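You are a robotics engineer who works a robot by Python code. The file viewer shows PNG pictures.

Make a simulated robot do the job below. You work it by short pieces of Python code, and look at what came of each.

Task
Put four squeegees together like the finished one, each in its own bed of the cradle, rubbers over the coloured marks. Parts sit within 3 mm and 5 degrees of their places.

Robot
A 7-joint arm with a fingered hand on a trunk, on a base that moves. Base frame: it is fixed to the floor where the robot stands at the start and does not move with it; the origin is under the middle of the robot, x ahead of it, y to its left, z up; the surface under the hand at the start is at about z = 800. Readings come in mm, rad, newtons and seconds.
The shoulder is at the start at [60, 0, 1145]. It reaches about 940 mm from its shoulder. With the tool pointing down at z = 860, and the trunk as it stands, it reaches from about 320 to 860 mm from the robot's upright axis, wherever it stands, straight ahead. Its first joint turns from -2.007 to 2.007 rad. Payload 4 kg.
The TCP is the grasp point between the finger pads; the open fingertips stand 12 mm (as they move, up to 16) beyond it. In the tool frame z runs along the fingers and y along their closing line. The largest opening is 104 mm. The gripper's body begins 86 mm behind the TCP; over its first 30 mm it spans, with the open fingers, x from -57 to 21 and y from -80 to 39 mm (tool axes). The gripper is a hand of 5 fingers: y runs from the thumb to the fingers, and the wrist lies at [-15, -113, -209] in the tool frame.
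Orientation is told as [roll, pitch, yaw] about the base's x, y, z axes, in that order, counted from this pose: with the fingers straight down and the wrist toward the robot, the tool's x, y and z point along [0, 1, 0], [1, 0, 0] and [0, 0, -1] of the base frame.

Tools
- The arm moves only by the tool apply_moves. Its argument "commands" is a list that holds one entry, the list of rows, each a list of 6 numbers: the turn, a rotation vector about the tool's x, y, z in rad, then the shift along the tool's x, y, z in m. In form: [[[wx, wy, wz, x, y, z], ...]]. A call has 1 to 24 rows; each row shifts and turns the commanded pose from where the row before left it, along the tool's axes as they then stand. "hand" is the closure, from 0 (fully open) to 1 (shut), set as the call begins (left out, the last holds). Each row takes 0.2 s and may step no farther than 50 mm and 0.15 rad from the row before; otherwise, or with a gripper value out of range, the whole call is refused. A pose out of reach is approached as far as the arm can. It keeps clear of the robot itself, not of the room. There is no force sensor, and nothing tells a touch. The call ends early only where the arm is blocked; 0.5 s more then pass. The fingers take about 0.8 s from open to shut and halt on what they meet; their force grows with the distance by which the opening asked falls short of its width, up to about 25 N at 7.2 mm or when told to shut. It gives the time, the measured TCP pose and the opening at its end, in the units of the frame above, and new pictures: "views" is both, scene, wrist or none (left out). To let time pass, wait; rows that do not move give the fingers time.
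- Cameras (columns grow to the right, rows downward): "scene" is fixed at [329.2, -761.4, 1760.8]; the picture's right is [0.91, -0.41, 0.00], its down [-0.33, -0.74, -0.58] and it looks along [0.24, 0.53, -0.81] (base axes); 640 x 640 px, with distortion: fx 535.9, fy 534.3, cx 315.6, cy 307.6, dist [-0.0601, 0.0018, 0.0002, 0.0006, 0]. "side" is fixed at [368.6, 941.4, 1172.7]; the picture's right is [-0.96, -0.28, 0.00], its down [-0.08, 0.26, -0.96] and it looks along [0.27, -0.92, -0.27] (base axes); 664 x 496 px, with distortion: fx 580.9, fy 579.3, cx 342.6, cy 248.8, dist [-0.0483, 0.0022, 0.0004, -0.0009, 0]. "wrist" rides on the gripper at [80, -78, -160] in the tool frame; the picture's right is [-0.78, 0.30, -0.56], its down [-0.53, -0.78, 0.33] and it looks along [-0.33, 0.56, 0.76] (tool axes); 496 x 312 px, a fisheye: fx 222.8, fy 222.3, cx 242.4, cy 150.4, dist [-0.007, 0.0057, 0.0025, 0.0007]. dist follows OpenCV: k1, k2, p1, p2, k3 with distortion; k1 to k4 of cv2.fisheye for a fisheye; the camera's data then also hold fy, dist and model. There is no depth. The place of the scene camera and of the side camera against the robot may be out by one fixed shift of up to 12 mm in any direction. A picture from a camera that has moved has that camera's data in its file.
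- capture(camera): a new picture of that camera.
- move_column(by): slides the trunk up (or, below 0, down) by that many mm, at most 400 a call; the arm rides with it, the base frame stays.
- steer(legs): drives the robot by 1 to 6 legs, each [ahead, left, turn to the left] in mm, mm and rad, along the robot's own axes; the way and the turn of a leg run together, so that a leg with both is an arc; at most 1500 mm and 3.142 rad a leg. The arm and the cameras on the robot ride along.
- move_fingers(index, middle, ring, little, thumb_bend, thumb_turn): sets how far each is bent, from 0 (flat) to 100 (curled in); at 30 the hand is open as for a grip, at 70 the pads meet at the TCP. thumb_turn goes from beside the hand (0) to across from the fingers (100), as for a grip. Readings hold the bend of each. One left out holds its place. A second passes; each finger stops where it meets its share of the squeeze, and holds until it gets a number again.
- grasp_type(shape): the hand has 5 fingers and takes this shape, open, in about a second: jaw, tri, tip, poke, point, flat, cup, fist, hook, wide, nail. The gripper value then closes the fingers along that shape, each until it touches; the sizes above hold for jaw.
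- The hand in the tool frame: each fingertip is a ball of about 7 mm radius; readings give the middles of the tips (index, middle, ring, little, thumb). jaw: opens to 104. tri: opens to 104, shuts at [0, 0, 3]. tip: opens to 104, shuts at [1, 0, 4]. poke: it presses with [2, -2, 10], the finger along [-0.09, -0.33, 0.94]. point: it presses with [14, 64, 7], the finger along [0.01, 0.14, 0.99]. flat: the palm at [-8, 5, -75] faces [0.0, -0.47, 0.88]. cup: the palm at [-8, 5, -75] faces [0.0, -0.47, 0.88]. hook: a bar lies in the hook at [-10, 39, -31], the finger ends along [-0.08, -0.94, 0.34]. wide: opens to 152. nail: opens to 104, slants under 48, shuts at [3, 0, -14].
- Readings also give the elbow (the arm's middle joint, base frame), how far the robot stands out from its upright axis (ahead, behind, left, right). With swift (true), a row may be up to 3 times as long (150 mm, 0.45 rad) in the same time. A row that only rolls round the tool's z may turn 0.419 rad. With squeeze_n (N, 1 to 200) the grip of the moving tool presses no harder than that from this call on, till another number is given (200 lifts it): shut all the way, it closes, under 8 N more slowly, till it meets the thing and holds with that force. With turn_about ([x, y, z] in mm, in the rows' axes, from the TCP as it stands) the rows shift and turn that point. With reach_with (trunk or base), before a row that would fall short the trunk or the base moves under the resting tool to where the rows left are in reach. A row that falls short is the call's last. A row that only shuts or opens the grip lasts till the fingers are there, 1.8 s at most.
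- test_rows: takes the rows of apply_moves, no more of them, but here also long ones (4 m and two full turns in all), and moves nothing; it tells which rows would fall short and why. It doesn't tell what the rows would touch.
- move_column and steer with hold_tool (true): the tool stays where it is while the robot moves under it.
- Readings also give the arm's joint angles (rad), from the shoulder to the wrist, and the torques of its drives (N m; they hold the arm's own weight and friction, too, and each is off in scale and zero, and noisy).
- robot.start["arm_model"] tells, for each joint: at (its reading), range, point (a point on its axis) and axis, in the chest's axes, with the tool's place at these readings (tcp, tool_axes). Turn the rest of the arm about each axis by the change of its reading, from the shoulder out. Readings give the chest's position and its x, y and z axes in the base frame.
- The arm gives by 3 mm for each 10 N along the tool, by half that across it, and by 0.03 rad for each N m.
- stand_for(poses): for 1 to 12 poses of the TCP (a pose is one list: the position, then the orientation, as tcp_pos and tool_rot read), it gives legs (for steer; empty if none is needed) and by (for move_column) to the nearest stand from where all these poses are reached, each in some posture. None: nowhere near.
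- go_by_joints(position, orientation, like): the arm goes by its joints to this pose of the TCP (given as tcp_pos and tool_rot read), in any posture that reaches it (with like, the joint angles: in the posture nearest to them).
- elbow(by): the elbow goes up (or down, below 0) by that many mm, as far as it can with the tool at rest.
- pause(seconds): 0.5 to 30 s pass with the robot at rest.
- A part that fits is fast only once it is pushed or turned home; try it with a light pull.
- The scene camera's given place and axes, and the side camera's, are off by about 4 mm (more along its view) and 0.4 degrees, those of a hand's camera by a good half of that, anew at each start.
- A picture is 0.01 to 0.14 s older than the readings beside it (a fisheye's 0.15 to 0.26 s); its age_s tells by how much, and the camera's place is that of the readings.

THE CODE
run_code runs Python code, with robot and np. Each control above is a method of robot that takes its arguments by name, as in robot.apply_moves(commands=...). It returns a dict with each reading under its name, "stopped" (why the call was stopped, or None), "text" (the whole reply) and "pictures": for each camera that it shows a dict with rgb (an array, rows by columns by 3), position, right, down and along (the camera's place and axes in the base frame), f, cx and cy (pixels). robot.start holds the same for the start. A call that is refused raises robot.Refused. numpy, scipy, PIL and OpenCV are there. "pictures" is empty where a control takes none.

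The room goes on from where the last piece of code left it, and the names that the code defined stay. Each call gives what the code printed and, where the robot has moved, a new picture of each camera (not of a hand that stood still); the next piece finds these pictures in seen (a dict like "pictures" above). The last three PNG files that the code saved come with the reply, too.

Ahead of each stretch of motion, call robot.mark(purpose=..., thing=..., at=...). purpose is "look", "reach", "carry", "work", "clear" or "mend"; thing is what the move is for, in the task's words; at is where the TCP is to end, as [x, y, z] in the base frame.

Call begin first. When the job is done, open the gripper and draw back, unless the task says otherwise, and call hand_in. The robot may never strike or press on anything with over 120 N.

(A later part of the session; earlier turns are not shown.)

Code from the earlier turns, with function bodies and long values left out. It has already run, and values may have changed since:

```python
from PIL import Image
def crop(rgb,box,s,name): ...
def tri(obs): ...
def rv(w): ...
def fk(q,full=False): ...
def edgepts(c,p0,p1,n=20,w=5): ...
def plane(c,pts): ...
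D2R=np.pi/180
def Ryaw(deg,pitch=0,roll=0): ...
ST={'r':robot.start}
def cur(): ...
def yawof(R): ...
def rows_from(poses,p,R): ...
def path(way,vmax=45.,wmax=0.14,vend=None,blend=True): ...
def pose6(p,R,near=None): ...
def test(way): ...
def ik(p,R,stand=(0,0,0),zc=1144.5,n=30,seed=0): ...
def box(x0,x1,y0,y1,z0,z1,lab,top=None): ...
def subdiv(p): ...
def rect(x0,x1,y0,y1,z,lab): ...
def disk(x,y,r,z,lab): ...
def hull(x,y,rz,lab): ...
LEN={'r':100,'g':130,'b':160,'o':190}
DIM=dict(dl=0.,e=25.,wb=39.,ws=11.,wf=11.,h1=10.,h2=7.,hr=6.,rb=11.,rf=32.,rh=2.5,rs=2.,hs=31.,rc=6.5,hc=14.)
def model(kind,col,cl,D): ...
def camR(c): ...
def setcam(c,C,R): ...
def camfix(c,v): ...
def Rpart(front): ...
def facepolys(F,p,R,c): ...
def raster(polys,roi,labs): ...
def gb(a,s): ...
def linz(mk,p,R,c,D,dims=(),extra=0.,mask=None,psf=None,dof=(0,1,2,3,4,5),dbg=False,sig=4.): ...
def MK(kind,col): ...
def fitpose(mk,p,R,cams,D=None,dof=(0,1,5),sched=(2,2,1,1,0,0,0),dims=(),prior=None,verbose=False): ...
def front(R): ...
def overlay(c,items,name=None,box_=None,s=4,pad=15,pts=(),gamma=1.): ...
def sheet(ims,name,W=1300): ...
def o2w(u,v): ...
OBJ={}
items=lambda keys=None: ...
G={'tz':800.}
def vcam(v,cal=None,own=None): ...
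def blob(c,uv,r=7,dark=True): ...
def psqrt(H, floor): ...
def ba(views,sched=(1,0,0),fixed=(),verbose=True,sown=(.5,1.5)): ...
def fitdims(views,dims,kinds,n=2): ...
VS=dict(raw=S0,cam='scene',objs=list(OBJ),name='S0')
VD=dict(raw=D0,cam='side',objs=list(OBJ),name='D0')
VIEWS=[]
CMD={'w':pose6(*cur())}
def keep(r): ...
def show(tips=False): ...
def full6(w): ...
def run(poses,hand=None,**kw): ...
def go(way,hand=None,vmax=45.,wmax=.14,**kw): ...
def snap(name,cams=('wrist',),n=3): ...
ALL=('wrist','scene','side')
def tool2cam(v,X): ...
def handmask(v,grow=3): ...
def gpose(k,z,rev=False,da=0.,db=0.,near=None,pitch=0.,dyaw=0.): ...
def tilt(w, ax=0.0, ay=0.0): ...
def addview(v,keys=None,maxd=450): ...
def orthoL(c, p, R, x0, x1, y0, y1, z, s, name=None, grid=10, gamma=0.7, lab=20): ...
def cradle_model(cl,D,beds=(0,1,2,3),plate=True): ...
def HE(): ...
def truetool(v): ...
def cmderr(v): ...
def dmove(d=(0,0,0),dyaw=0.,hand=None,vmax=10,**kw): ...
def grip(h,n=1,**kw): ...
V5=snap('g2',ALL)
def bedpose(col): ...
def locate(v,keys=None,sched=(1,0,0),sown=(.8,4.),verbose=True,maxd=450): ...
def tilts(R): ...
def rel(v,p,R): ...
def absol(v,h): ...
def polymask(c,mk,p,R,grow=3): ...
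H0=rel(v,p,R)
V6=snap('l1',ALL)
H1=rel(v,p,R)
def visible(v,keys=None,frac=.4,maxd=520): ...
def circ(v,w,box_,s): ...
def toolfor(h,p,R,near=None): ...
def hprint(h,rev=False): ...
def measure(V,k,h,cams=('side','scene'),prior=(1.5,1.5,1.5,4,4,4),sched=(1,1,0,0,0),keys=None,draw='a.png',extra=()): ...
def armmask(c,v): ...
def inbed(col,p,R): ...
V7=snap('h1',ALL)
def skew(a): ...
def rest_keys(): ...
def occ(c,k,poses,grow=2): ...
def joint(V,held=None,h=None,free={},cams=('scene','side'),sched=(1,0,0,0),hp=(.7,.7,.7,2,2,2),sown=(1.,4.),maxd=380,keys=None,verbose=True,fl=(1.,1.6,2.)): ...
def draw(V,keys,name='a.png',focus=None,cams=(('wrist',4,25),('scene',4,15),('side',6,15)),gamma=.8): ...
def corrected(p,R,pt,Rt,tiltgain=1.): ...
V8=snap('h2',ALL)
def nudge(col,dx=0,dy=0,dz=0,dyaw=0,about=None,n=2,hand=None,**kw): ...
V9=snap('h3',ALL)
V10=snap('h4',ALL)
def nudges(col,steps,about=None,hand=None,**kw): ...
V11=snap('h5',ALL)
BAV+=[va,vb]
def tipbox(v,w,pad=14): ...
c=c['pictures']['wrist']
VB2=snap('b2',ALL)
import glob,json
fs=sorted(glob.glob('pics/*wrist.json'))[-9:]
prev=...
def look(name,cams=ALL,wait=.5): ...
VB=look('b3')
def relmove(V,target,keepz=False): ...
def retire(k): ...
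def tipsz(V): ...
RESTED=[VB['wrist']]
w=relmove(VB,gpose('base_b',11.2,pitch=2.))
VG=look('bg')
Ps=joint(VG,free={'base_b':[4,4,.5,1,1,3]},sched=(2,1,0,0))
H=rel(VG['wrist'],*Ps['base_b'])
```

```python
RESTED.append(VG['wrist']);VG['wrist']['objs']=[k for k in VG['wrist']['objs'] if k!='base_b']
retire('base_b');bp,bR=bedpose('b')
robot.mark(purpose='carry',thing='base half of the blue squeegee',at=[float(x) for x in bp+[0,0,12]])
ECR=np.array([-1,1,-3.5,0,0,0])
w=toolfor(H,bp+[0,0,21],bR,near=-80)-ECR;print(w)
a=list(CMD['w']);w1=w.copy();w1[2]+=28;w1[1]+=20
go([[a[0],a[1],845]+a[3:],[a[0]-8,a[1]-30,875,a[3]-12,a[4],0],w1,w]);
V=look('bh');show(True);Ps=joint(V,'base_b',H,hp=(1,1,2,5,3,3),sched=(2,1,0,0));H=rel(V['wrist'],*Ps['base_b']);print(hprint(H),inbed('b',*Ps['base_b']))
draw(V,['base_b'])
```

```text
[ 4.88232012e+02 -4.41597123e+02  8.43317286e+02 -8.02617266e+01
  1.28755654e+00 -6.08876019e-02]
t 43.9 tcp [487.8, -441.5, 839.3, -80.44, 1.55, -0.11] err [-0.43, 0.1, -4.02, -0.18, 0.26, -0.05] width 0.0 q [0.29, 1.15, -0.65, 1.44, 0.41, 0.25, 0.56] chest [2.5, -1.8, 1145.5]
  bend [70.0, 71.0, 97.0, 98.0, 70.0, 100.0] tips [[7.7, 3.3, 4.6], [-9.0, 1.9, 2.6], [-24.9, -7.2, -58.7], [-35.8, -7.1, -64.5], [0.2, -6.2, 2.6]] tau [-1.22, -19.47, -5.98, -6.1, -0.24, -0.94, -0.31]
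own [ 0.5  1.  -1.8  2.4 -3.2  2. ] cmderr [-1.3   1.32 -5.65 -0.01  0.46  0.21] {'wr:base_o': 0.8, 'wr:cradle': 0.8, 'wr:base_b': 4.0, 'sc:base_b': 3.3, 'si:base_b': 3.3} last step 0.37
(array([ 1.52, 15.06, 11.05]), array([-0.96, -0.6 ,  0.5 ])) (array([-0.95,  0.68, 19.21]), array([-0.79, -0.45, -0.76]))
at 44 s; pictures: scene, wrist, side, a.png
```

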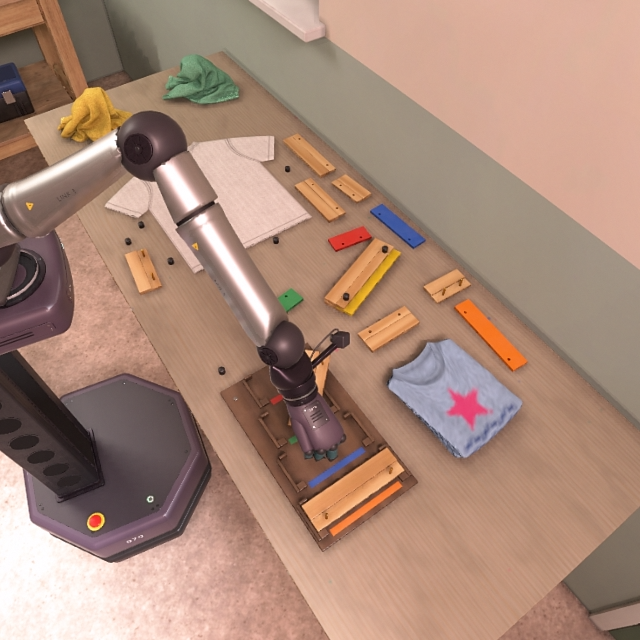

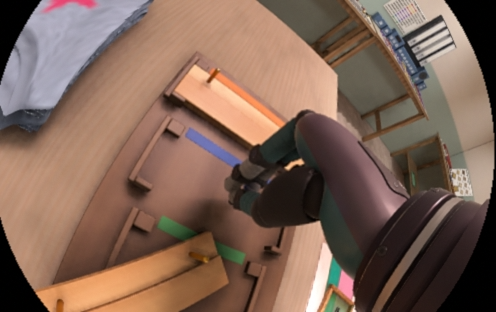

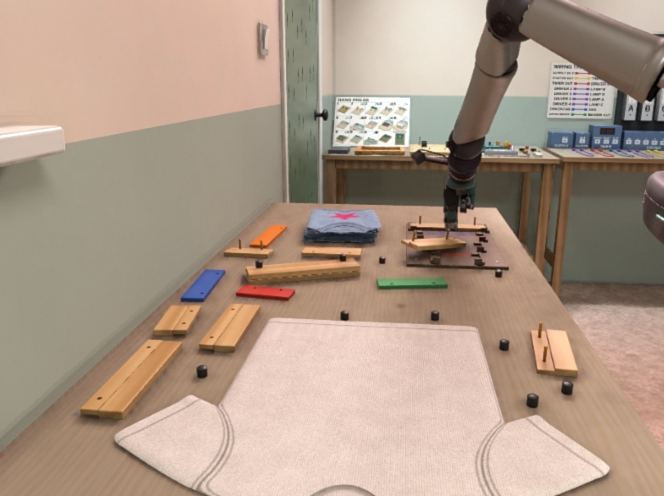

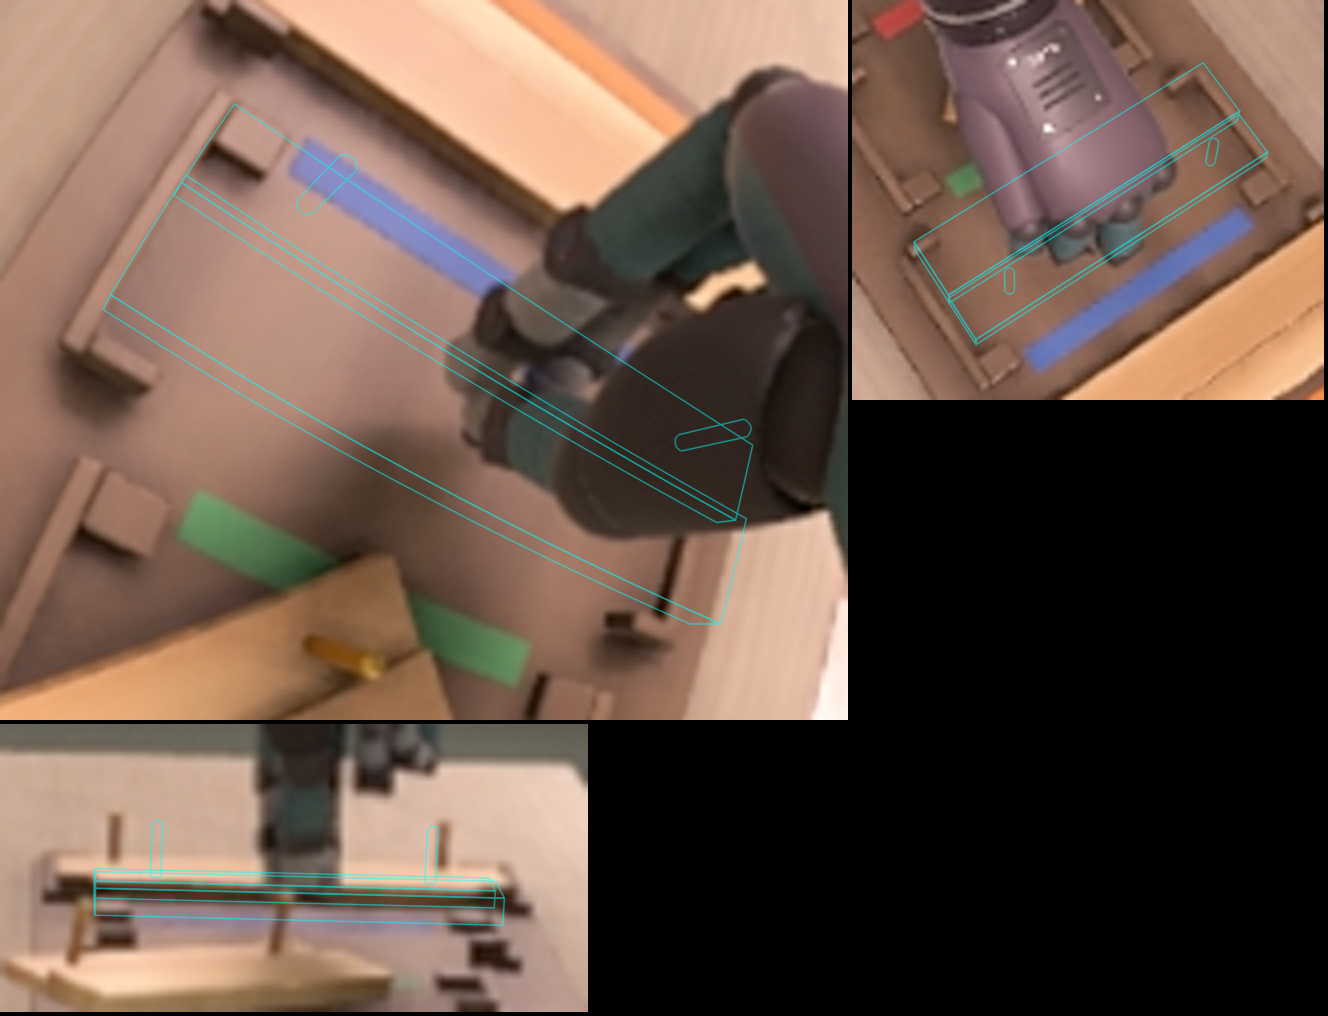

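```python
def inhand(v,k,h,sched=(1,0,0,0,0),prior=(1,1,2,5,5,5)):
    p,R=absol(v,h);p,R,_,sd=fitpose(OBJ[k]['mk'],p,R,[(vcam(v),handmask(v))],dof=range(6),prior=prior,sched=sched);return rel(v,p,R)
def contacts(h,tips):
    # fingertip centres in the part's frame
    return ((tips[[0,1,4]]-h[0])@h[1]).round(1).tolist()
h=H0
for nm,V_ in (('g2',V5),('l1',V6),('h1',V7),('h2',V8),('h3',V9),('h4',V10),('h5',V11)):
    v=V_['wrist']
    if nm=='l1': h=H1
    if nm=='h2': h=(h[0],rv([0,-3.*D2R,0])@h[1])
    if nm=='h5': h=(h[0],rv([0,3.*D2R,0])@h[1])
    h=inhand(v,'base_o',h);print(nm,hprint(h),contacts(h,v['tips']))
v=VG['wrist'];h=inhand(v,'base_b',rel(v,OBJ['base_b']['p'],OBJ['base_b']['R']));print('bg',hprint(h),contacts(h,v['tips']))
VDROP=V
crop(V['scene']['raw']['rgb'],(230,310,400,480),6,'a.png');crop(V['side']['raw']['rgb'],(385,205,525,290),8,'b.png');crop(V['wrist']['raw']['rgb'],(20,160,320,312),4,'c.png')
```

```text
g2 (array([ 1.27,  5.33, 10.53]), array([1.9 , 1.08, 0.43])) [[-7.4, 16.5, 7.3], [9.5, 15.3, 8.2], [1.4, -45.7, 6.2]]
l1 (array([ 1.03,  8.11, 14.99]), array([6.87, 1.33, 0.49])) [[-7.1, 9.5, 12.4], [10.9, 11.6, 13.2], [1.8, -45.9, 5.8]]
h1 (array([ 1.43,  8.17, 16.08]), array([ 6.87,  0.35, -0.25])) [[-7.1, 9.2, 12.9], [10.0, 11.0, 13.9], [1.8, -46.1, 6.8]]
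h2 (array([ 0.8 ,  8.74, 17.14]), array([ 6.38, -3.33, -0.11])) [[-6.9, 8.6, 14.3], [11.1, 11.4, 13.9], [0.2, -47.3, 8.5]]
h3 (array([ 1.3 ,  8.39, 16.75]), array([ 6.54, -4.35,  0.47])) [[-6.3, 8.8, 14.1], [11.7, 11.9, 13.3], [1.3, -46.9, 8.0]]
h4 (array([ 1.2 ,  8.46, 16.84]), array([ 6.91, -3.93,  0.2 ])) [[-6.4, 8.7, 14.2], [10.0, 12.1, 13.7], [2.2, -47.2, 7.7]]
h5 (array([ 1.45,  8.76, 16.85]), array([ 6.65, -2.01,  0.82])) [[-6.7, 8.4, 13.9], [9.6, 11.9, 14.0], [2.6, -47.5, 7.9]]
bg (array([ 0.04, 16.37, 15.84]), array([-5.48, -0.15,  0.01])) [[-8.4, 14.9, 9.7], [8.5, 14.0, 10.9], [-0.6, -47.7, 17.8]]
at 44 s; pictures: a.png, b.png, c.png
```

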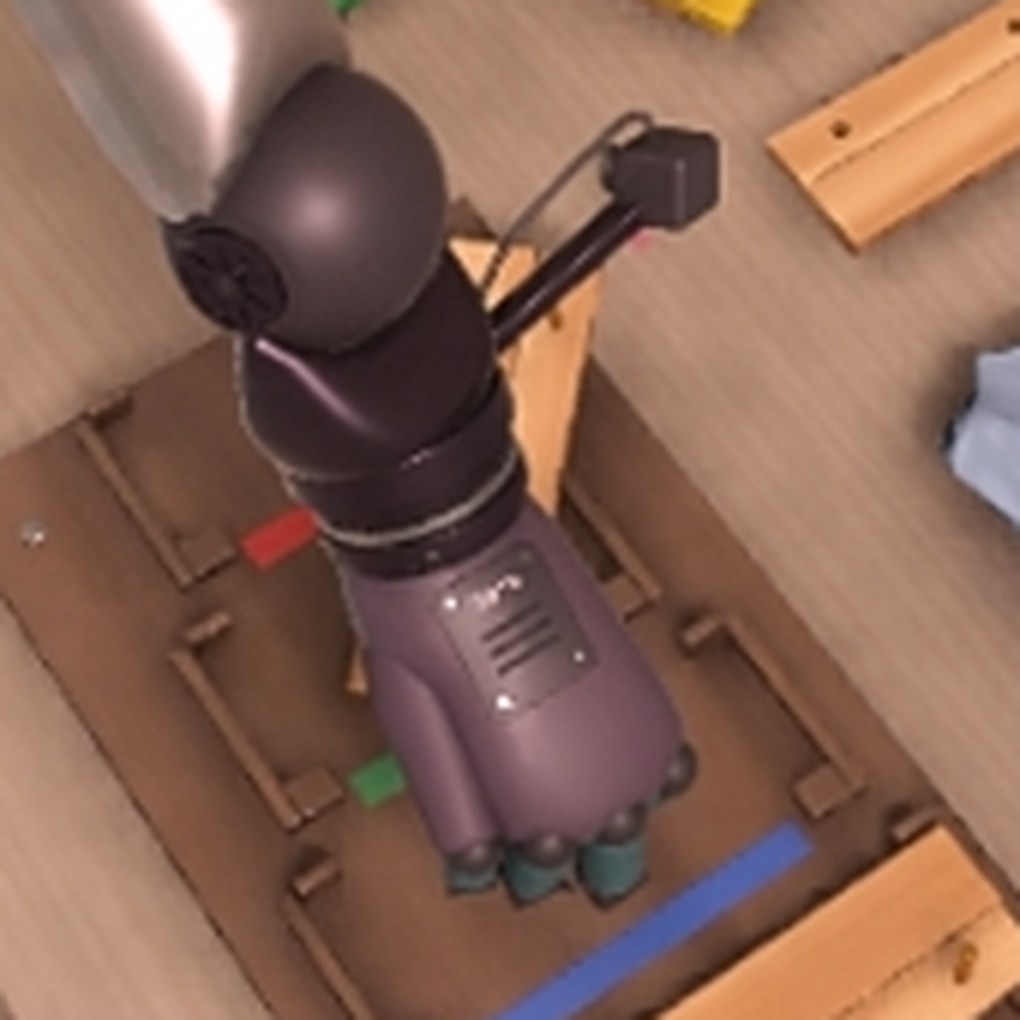

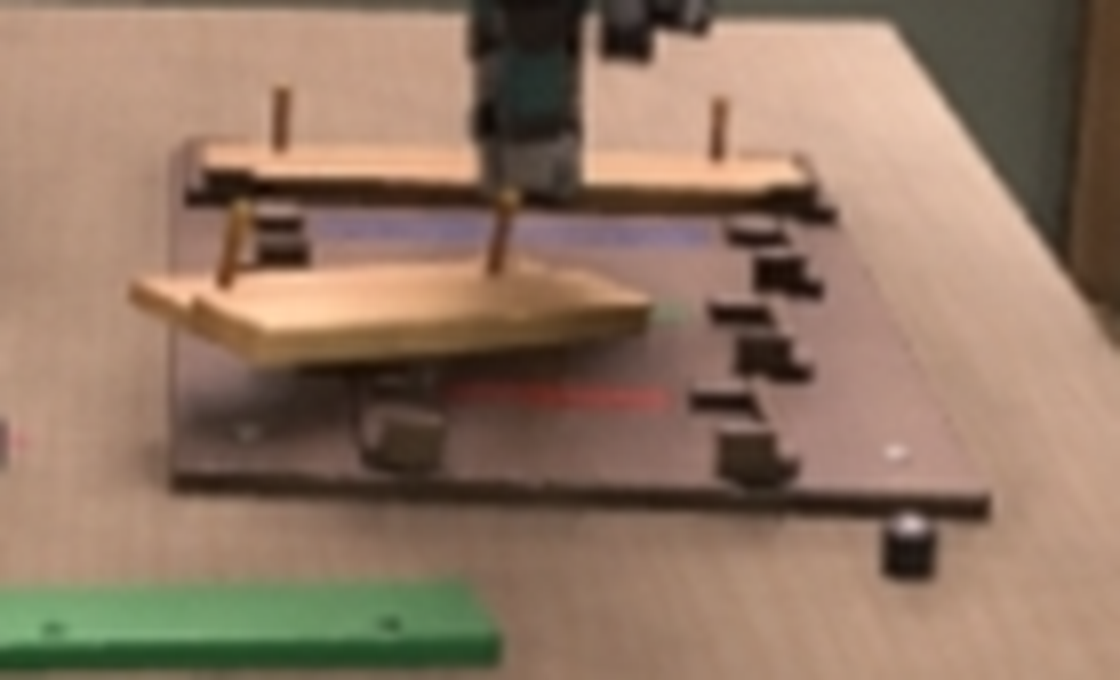

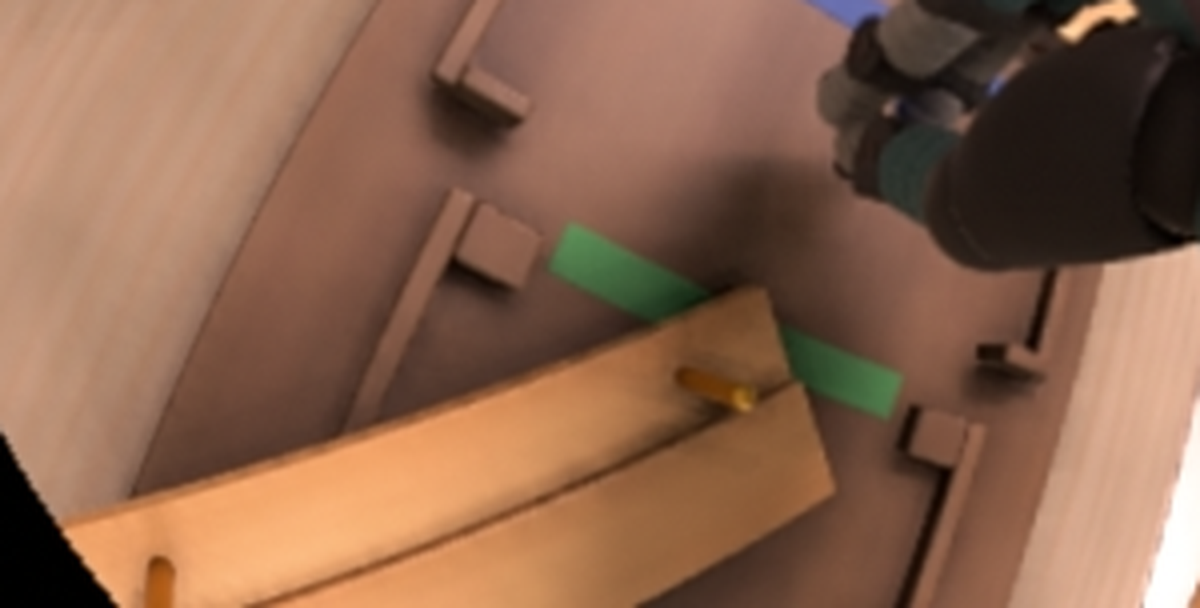

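```python
V=VDROP;cw=vcam(V['wrist']);cs_=vcam(V['side'])
A,e1=tri([(cw,(191,254)),(cs_,(446.6,238.2))]);B,e2=tri([(cw,(59.5,301.5)),(cs_,(413,240))]);C,e3=tri([(cw,(228,282)),(cs_,(465.5,242.3))])
print(A,B,C,np.linalg.norm(A-B),e1,e2,e3)
x=(A-B)/np.linalg.norm(A-B);y=A-C;y-=x*(x@y);y/=np.linalg.norm(y);z=np.cross(x,y);R=np.stack([x,y,z],1);print(R.round(2))
R=R@rv([np.arctan2(4,40.6),0,0]).T if False else R@rv([np.arctan2(4,40.6),0,0])
o=OBJ['base_b'];o['held']=False;o['free']=True;o['p']=(A+B)/2-R[:,2]*7;o['R']=R
Ps=joint(V,free={'base_b':[5,5,5,10,10,10]},sched=(2,2,1,1,0,0,0));o['p'],o['R']=Ps['base_b'];print(o['p'],front(o['R']),tilts(o['R']))
draw(V,['base_b'])
oc=OBJ['cradle']
for a,b in ((-80,-40.6),(-80,10.8),(80,-40.6),(80,10.8),(0,-47),(0,17)): print((a,b),(oc['R'].T@(o['p']+o['R']@[a,b,0]-oc['p'])).round(1))
```

```text
[ 488.81662715 -374.03849232  824.38591232] [ 552.63179511 -286.46464067  838.40443527] [ 444.22658493 -369.85099669  819.6325922 ] 109.26149431801211 [array([0.77, 0.3 ]), array([-0.28,  0.09])] [array([0.27, 0.15]), array([-0.09, -0.01])] [array([-0.4 , -0.11]), array([ 0.14, -0.08])]
[[-0.58  0.8  -0.11]
 [-0.8  -0.59 -0.08]
 [-0.13  0.05  0.99]]
own [ 0.5  1.6 -1.1  2.8 -3.5  0.8] cmderr [-1.23  1.93 -4.98 -0.08  0.48  0.24] {'wr:base_b': 1.3, 'wr:base_o': 2.6, 'wr:cradle': 1.7, 'sc:base_b': 2.0, 'si:base_b': 5.1} last step 0.68
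[ 522.5954936  -328.63049131  821.11713128] -35.8755863136652 [-5.59  7.15]
(-80, -40.6) [ -82.4 -155.1   16.9]
(-80, 10.8) [-117.9 -118.5   23.3]
(80, -40.6) [ 30.5 -42.8   1.3]
(80, 10.8) [-5.  -6.2  7.7]
(0, -47) [ -21.5 -103.5    8.3]
(0, 17) [-65.7 -57.9  16.3]
at 44 s; pictures: a.png
```

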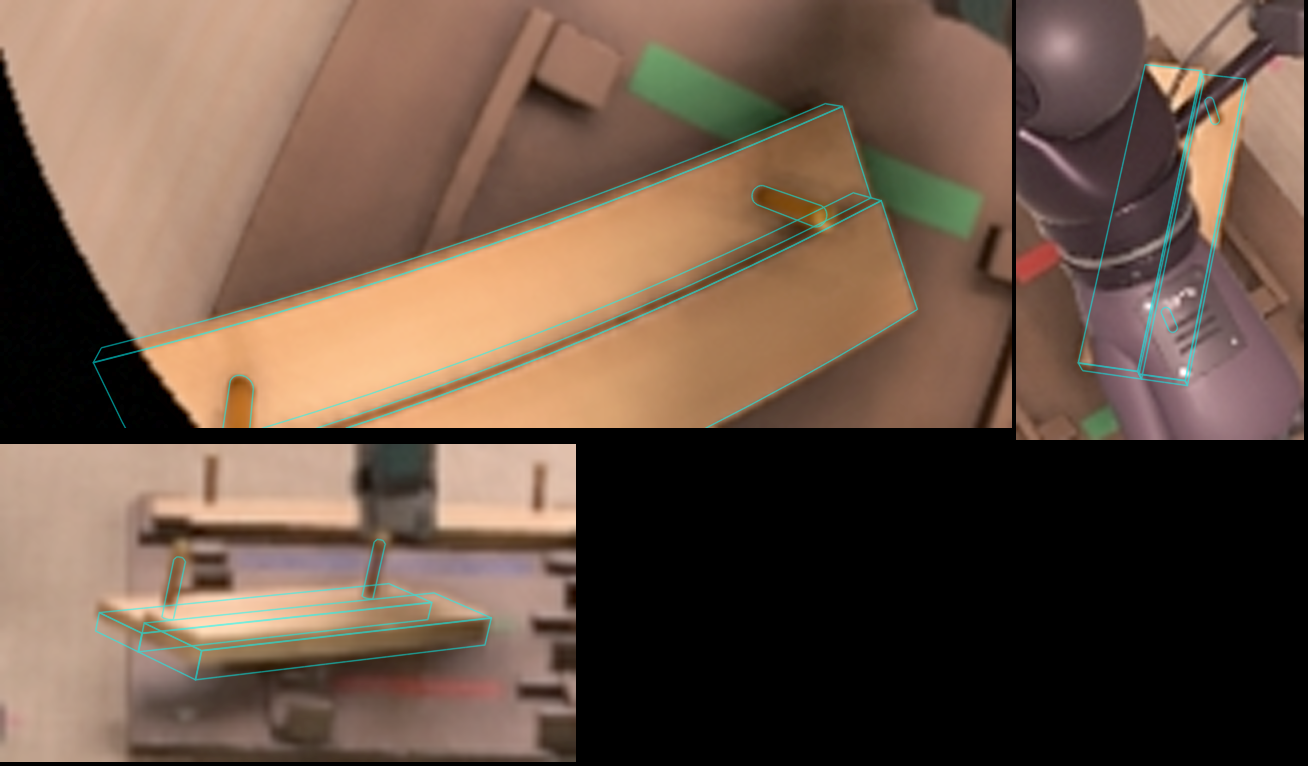

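```python
FLIP=np.diag([-1,1,-1.]);FLIPR=np.diag([1,-1,-1.])
def gtilt(k,z,da=0,db=0,rev=False,ax=0.,near=None,pose=None):
    o=OBJ[k];p,R=pose or (o['p'],o['R']);kind=k.split('_')[0]
    b=(DIM['rf']-DIM['rb'])/2 if kind=='rub' else (DIM['wf']-DIM['wb'])/2
    return np.array(pose6(p+R@[da,b+db,z],R@(FLIPR if rev else FLIP)@rv([ax*D2R,0,0]),CMD['w'][3] if near is None else near))
R=np.stack([x,y,z],1)@rv([np.arctan2(4,40.6),0,0]);o['p']=(A+B)/2-R[:,2]*7;o['R']=R
Ps=joint(V,free={'base_b':[2,2,2,3,3,3]},sched=(0,0,0),cams=('side',));o['p'],o['R']=Ps['base_b'];print(o['p'],front(o['R']),tilts(o['R']))
robot.mark(purpose='mend',thing='base half of the blue squeegee',at=[float(x) for x in gtilt('base_b',8)[:3]])
a=list(CMD['w']);g=gtilt('base_b',30)-ECR;g1=gtilt('base_b',58)-ECR;print(g)
go([[a[0],a[1]+5,880]+a[3:],g1,g],hand=.3,vmax=35)
V=look('bm');show(True);Ps=joint(V,free={'base_b':[2,2,2,3,3,3]},sched=(1,0,0,0));o['p'],o['R']=Ps['base_b'];print(o['p'],front(o['R']),tilts(o['R']))
draw(V,['base_b'])
```

```text
own [ 0.5  1.6 -1.   3.8 -4.2  0.6] cmderr [-1.27  1.94 -4.83 -0.09  0.53  0.29] {'wr:base_b': 2.0, 'wr:base_o': 3.9, 'wr:cradle': 2.8, 'si:base_b': 4.6} last step 0.66
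[ 522.40230244 -328.94125284  821.80702175] -36.29424137378935 [-6.3   7.13]
[ 506.52810022 -321.6717953   853.03515941  -36.29424137   -7.15298047
    6.36009179]
t 47.6 tcp [506.2, -321.2, 849.8, -36.55, -6.88, 6.59] err [-0.33, 0.47, -3.24, -0.26, 0.28, 0.23] width 73.0 q [0.84, 0.9, 0.15, 1.84, -0.23, -0.35, 0.13] chest [2.0, -2.0, 1145.5]
  bend [42.0, 42.0, 95.0, 96.0, 42.0, 99.0] tips [[8.8, 43.7, 4.3], [-9.2, 43.6, 3.5], [-25.8, -7.6, -56.0], [-35.2, -8.1, -61.9], [0.0, -43.8, 2.3]] tau [-1.13, -17.27, 0.11, -5.78, -0.13, -1.23, -0.31]
own [ 0.3 -0.8 -1.8  1.7  2.  -0.9] cmderr [-0.79  1.06 -3.56 -0.36  0.45  0.38] {'wr:top_g': 4.7, 'wr:rub_g': 2.3, 'wr:base_b': 5.6, 'wr:cap_6': 3.0, 'wr:cradle': 2.9, 'sc:base_b': 1.4, 'si:base_b': 2.5} last step 0.42
[ 523.17377067 -329.8533497   822.37094149] -36.25314256964711 [-6.86  9.2 ]
at 48 s; pictures: scene, wrist, side, a.png
```

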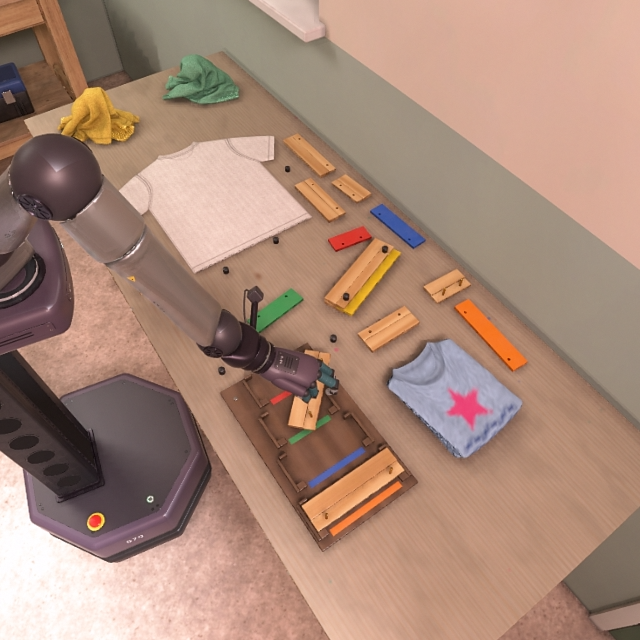

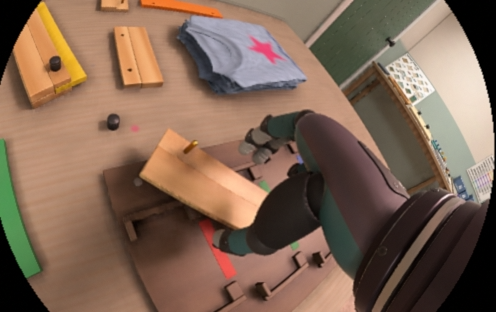

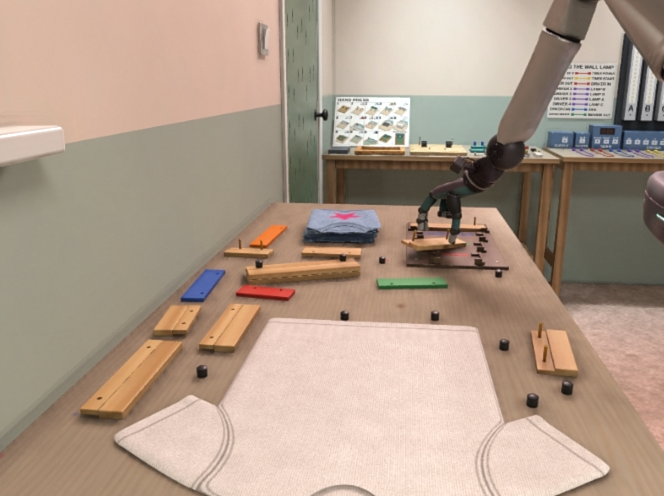

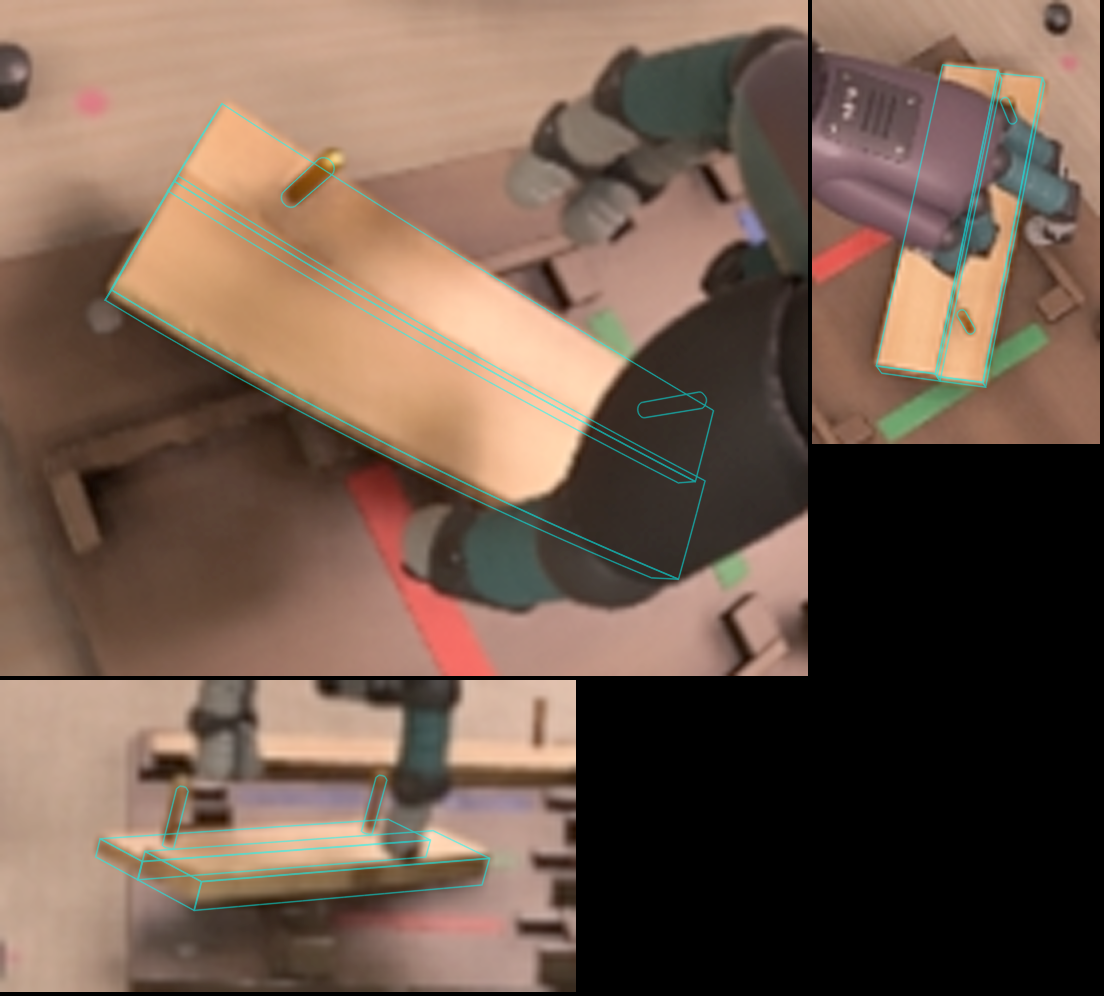

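```python
DIM.update(hs=29.8,ht=32.5)
def model(kind,col,cl,D):
    if kind=='cap': return hull(0,0,[(D['rc'],0),(D['rc'],D['hc']-1.),(D['rc']-1.2,D['hc'])],'c')
    L=(LEN[col]+D['dl'])/2;s=LEN[col]/2-D['e'];F=[]
    if kind=='rub':
        F=box(-L,L,-D['rb'],D['rf'],0,D['hr'],'r')+disk(s,0,D['rh'],D['hr'],'h')+disk(-s,0,D['rh'],D['hr'],'h')
    else:
        A=box(-L,L,-D['wb'],-D['ws'],0,D['h1'],'k')
        if kind=='base': B=box(-L,L,-D['ws'],D['wf'],0,D['h2'],'n')
        else: B=box(-L,L,-D['ws'],D['wf'],D['h1']-D['h2'],D['h1'],'n')
        F=A+B if cl[1]>-D['ws'] else B+A
        for x in (-s,s):
            F+=hull(x,0,[(D['rs'],D['h2']),(D['rs'],D['hs'])],'s')+hull(x,0,[(D['rs'],D['hs']),(D['rs']*.75,D['ht']-.8),(.6,D['ht'])],'u') if kind=='base' else disk(x,0,D['rh'],D['h1'],'h')
    return F
vs=[u for u in BAV if u['name'] in('D0','m3wr','m2wr','a1wr')]+[VB['wrist']]
VB['wrist']['objs']=[k for k in VB['wrist']['objs']]
fitdims(vs,('hs','ht','rs'),('base',),n=3)
for i in range(2):
    Ps=joint(V,free={'base_b':[2,2,2,3,3,3]},sched=(0,0,0,0));o['p'],o['R']=Ps['base_b'];print(o['p'],front(o['R']),tilts(o['R']))
draw(V,['base_b'])
for a,b in ((-80,-40.6),(-80,10.8),(80,-40.6),(80,10.8),(0,-47),(0,17)): print((a,b),(oc['R'].T@(o['p']+o['R']@[a,b,0]-oc['p'])).round(1))
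```

```text
{'hs': (30.71, 0.08), 'ht': (31.26, 0.33), 'rs': (2.09, 0.02)}
own [ 0.2 -0.7 -1.8 -0.1 -0.2 -0.9] cmderr [-0.88  1.15 -3.6  -0.36  0.29  0.38] {'wr:top_g': 5.4, 'wr:rub_g': 2.0, 'wr:base_b': 1.1, 'wr:cap_6': 3.4, 'wr:cradle': 2.6, 'sc:base_b': 1.7, 'si:base_b': 3.3} last step 0.51
[ 523.26397959 -330.35498126  822.09112919] -36.795125753393236 [-7.11  8.27]
own [ 0.2 -0.8 -1.9  0.7  0.8 -0.9] cmderr [-0.8   1.05 -3.66 -0.36  0.36  0.38] {'wr:top_g': 3.2, 'wr:rub_g': 1.9, 'wr:base_b': 1.7, 'wr:cap_6': 2.8, 'wr:cradle': 3.0, 'sc:base_b': 3.0, 'si:base_b': 2.3} last step 0.21
[ 523.07675288 -330.58864081  822.07147589] -36.830338632795375 [-6.92  7.27]
(-80, -40.6) [ -83.6 -152.6   19.6]
(-80, 10.8) [-118.5 -115.4   26.2]
(80, -40.6) [ 30.5 -42.1   0.3]
(80, 10.8) [-4.4 -5.   6.8]
(0, -47) [ -22.2 -102.     9.1]
(0, 17) [-65.6 -55.7  17.3]
at 48 s; pictures: a.png
```

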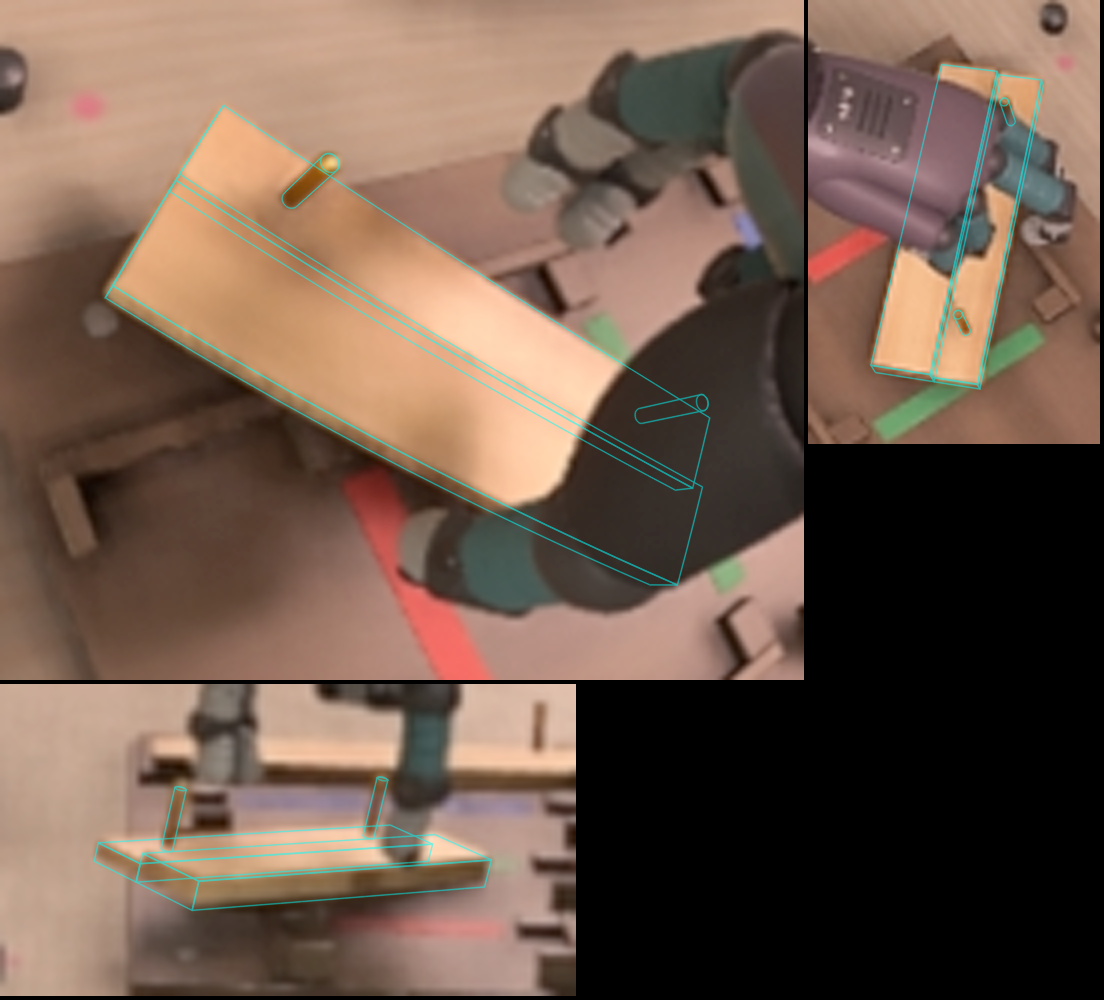

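```python
w=relmove(V,gtilt('base_b',7.5));go([w],vmax=12);grip(1,squeeze_n=12)
VG=look('bg2');show(True);Ps=joint(VG,free={'base_b':[3,3,2,4,4,3]},sched=(1,0,0,0));H=rel(VG['wrist'],*Ps['base_b']);print(hprint(H),contacts(H,VG['wrist']['tips']))
draw(VG,['base_b'],'b.png')
assert 42<ST['r']['gripper_width']<52
o['held']=True
robot.mark(purpose='carry',thing='base half of the blue squeegee',at=[float(x) for x in bp+[0,0,12]])
ECR=np.array([-1.1,1.3,-4.5,0,.3,.2])
w=toolfor(H,bp+[0,0,20],bR,near=-80)-ECR;a=list(CMD['w']);w1=w.copy();w1[2]+=16;w1[1]+=8
go([[a[0],a[1],a[2]+24,a[3],a[4]*.4,a[5]*.4],w1,w],vmax=30,wmax=.12)
V=look('bh2');show(True);Ps=joint(V,'base_b',H,hp=(1,1,2,5,3,3),sched=(2,1,0,0,0));H=rel(V['wrist'],*Ps['base_b']);print(hprint(H),contacts(H,V['wrist']['tips']),inbed('b',*Ps['base_b']))
draw(V,['base_b'])
```

```text
t 51.0 tcp [510.2, -321.8, 828.8, -36.61, -7.22, 6.93] err [-0.54, 1.15, -2.42, -0.14, 0.44, 0.31] width 45.4 q [0.83, 0.97, 0.14, 1.81, -0.22, -0.4, 0.12] chest [2.0, -2.0, 1145.5]
  bend [53.0, 53.0, 100.0, 100.0, 52.0, 100.0] tips [[8.0, 29.0, 3.7], [-8.0, 28.4, 4.2], [-25.0, -6.2, -62.8], [-35.5, -7.5, -68.9], [0.2, -32.9, 3.3]] tau [-1.15, -17.45, 0.07, -5.44, -0.17, -1.23, -0.34]
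own [ 1.3  1.   0.5 -5.6  3.7 -0.9] cmderr [-1.64  0.65 -1.85 -0.21  0.34 -0.14] {'wr:top_g': 3.0, 'wr:base_b': 2.5, 'wr:cap_6': 3.4, 'wr:cradle': 4.0, 'sc:base_b': 4.1, 'si:base_b': 2.5} last step 0.35
(array([ 0.06, 13.79,  8.81]), array([ 0.28, -0.32, -0.42])) [[-7.8, 15.2, 5.2], [8.2, 14.5, 4.6], [-0.5, -46.7, 5.3]]
t 54.0 tcp [487.4, -440.9, 837.6, -80.5, -0.4, -0.11] err [-1.19, 0.79, -2.6, -0.07, 0.17, -0.23] width 45.4 q [0.25, 1.18, -0.69, 1.46, 0.49, 0.21, 0.52] chest [2.6, -1.8, 1145.5]
  bend [53.0, 53.0, 100.0, 100.0, 53.0, 100.0] tips [[8.0, 29.0, 3.7], [-9.1, 28.9, 3.7], [-25.3, -5.0, -65.0], [-37.0, -5.4, -70.1], [0.2, -32.9, 3.3]] tau [-1.03, -19.32, -6.46, -5.85, -0.24, -1.06, -0.32]
own [ 0.5  2.  -2.   3.6 -1.6  0.8] cmderr [-0.75  1.1  -4.54  0.04  0.32  0.03] {'wr:base_o': 2.8, 'wr:cradle': 1.6, 'wr:base_b': 1.0, 'sc:base_b': 2.5, 'si:base_b': 4.0} last step 0.32
(array([-0.21, 13.15,  8.01]), array([ 1.08, -1.22, -0.27])) [[-8.0, 15.8, 4.8], [9.1, 15.6, 4.4], [-0.5, -46.1, 3.9]] (array([-2.000e-02, -3.900e-01,  2.075e+01]), array([-0.83, -1.08, -0.11]))
at 54 s; pictures: scene, wrist, side, b.png, a.png
```

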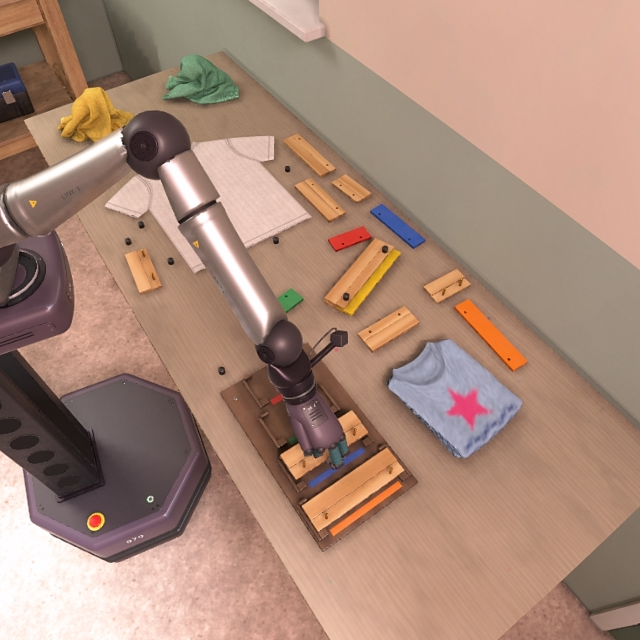

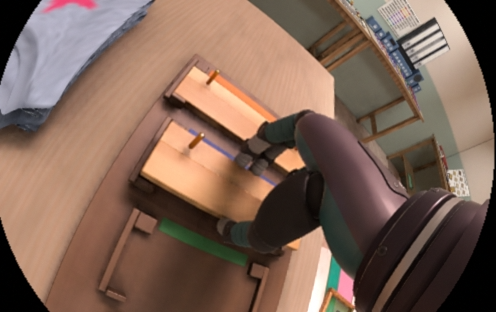

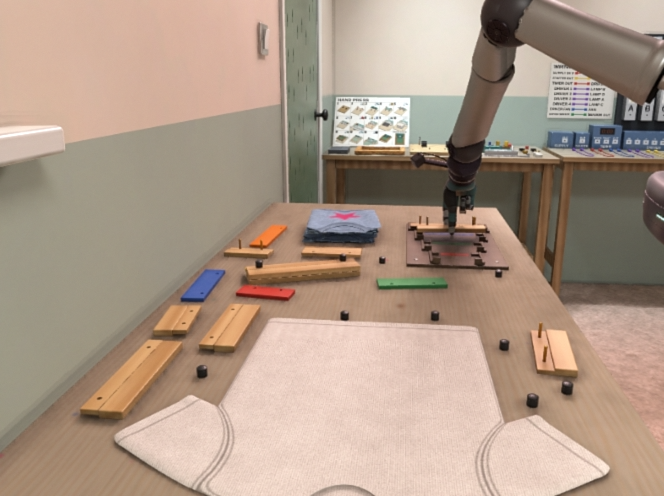

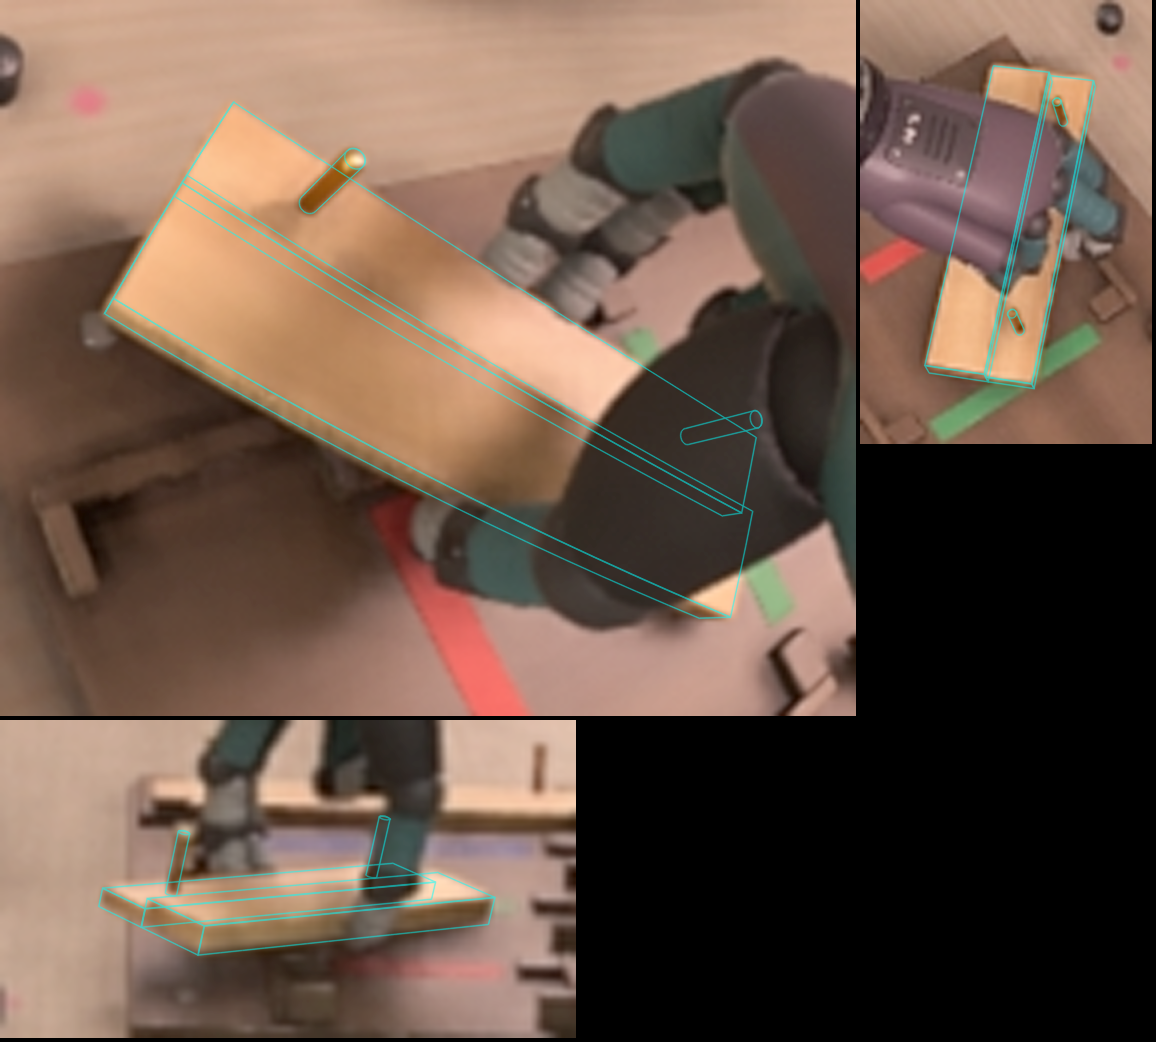

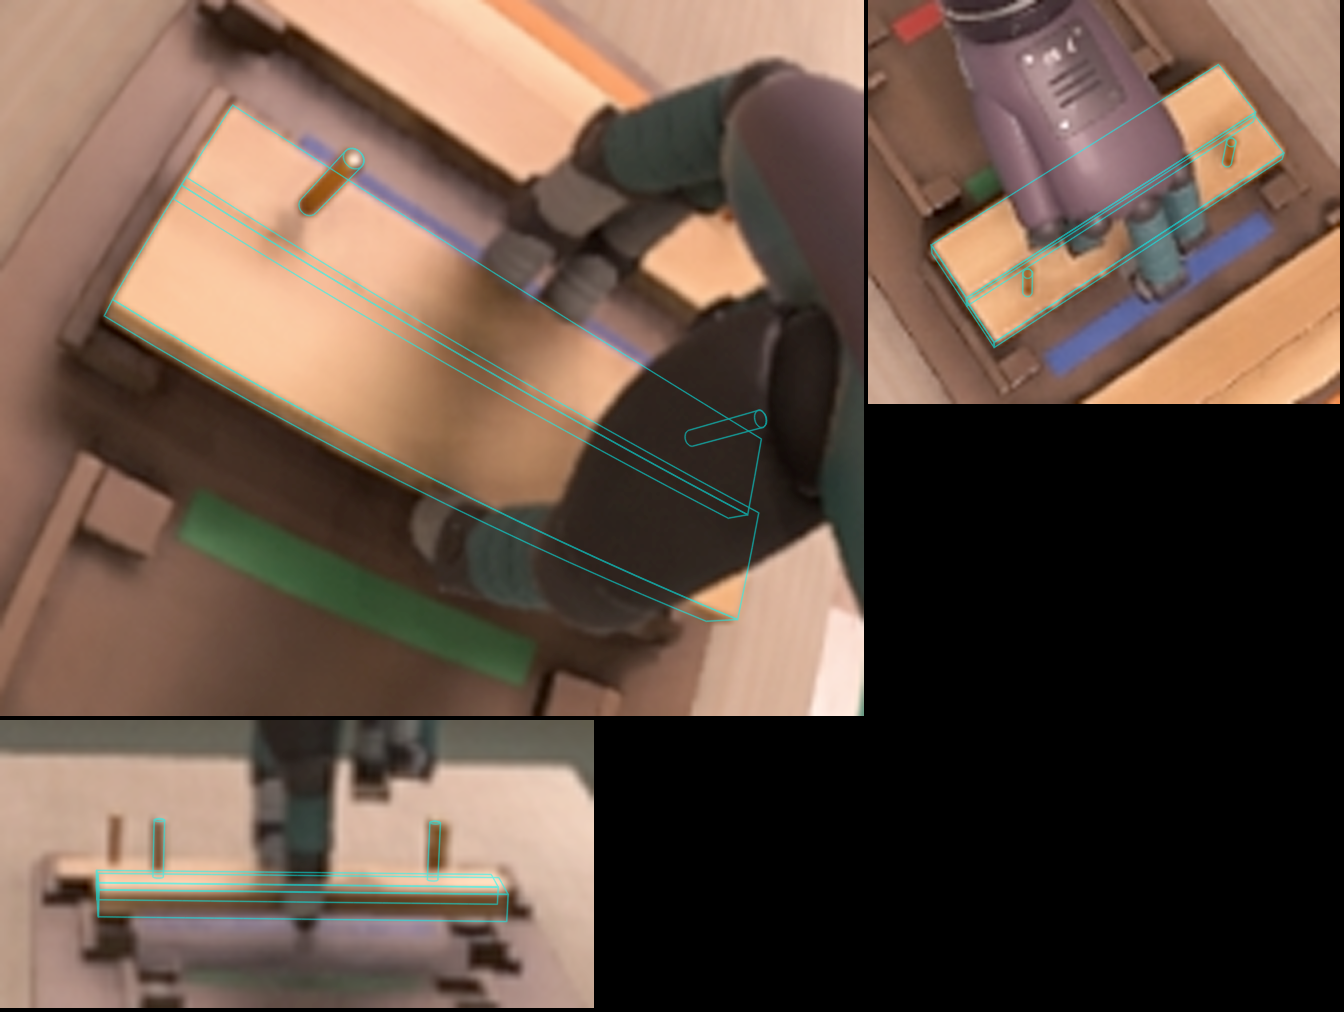

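```python
RESTED+=[V['wrist']]
p,R=Ps['base_b'];w=corrected(p,R,bp+bR@[0,1.0,17],bR,.7);w2=corrected(p,R,bp+bR@[0,1.0,10.5],bR,.7)
go([w,w2],vmax=6,wmax=.02)
V=look('bh3');show();Ps=joint(V,'base_b',H,sched=(1,0,0));H=rel(V['wrist'],*Ps['base_b']);print(hprint(H),inbed('b',*Ps['base_b']))
draw(V,['base_b'])
```

```text
t 55.7 tcp [487.2, -442.2, 827.1, -80.56, -1.03, 0.8] err [-1.41, 0.77, -2.74, -0.23, 0.12, -0.07] width 45.4 q [0.26, 1.2, -0.67, 1.46, 0.5, 0.17, 0.52] chest [2.6, -1.8, 1145.5]
own [ 0.2 -0.  -1.9  1.  -2.9  0.3] cmderr [-1.1   1.72 -4.46 -0.08  0.24  0.09] {'wr:base_o': 2.8, 'wr:cradle': 1.5, 'wr:base_b': 1.5, 'sc:base_b': 1.8, 'si:base_b': 3.2} last step 0.31
(array([-0.16, 13.49,  8.18]), array([ 0.31, -1.08, -0.41])) (array([ 0.26,  0.63, 10.46]), array([ 0.61, -0.12,  0.01]))
at 56 s; pictures: scene, wrist, side, a.png
```

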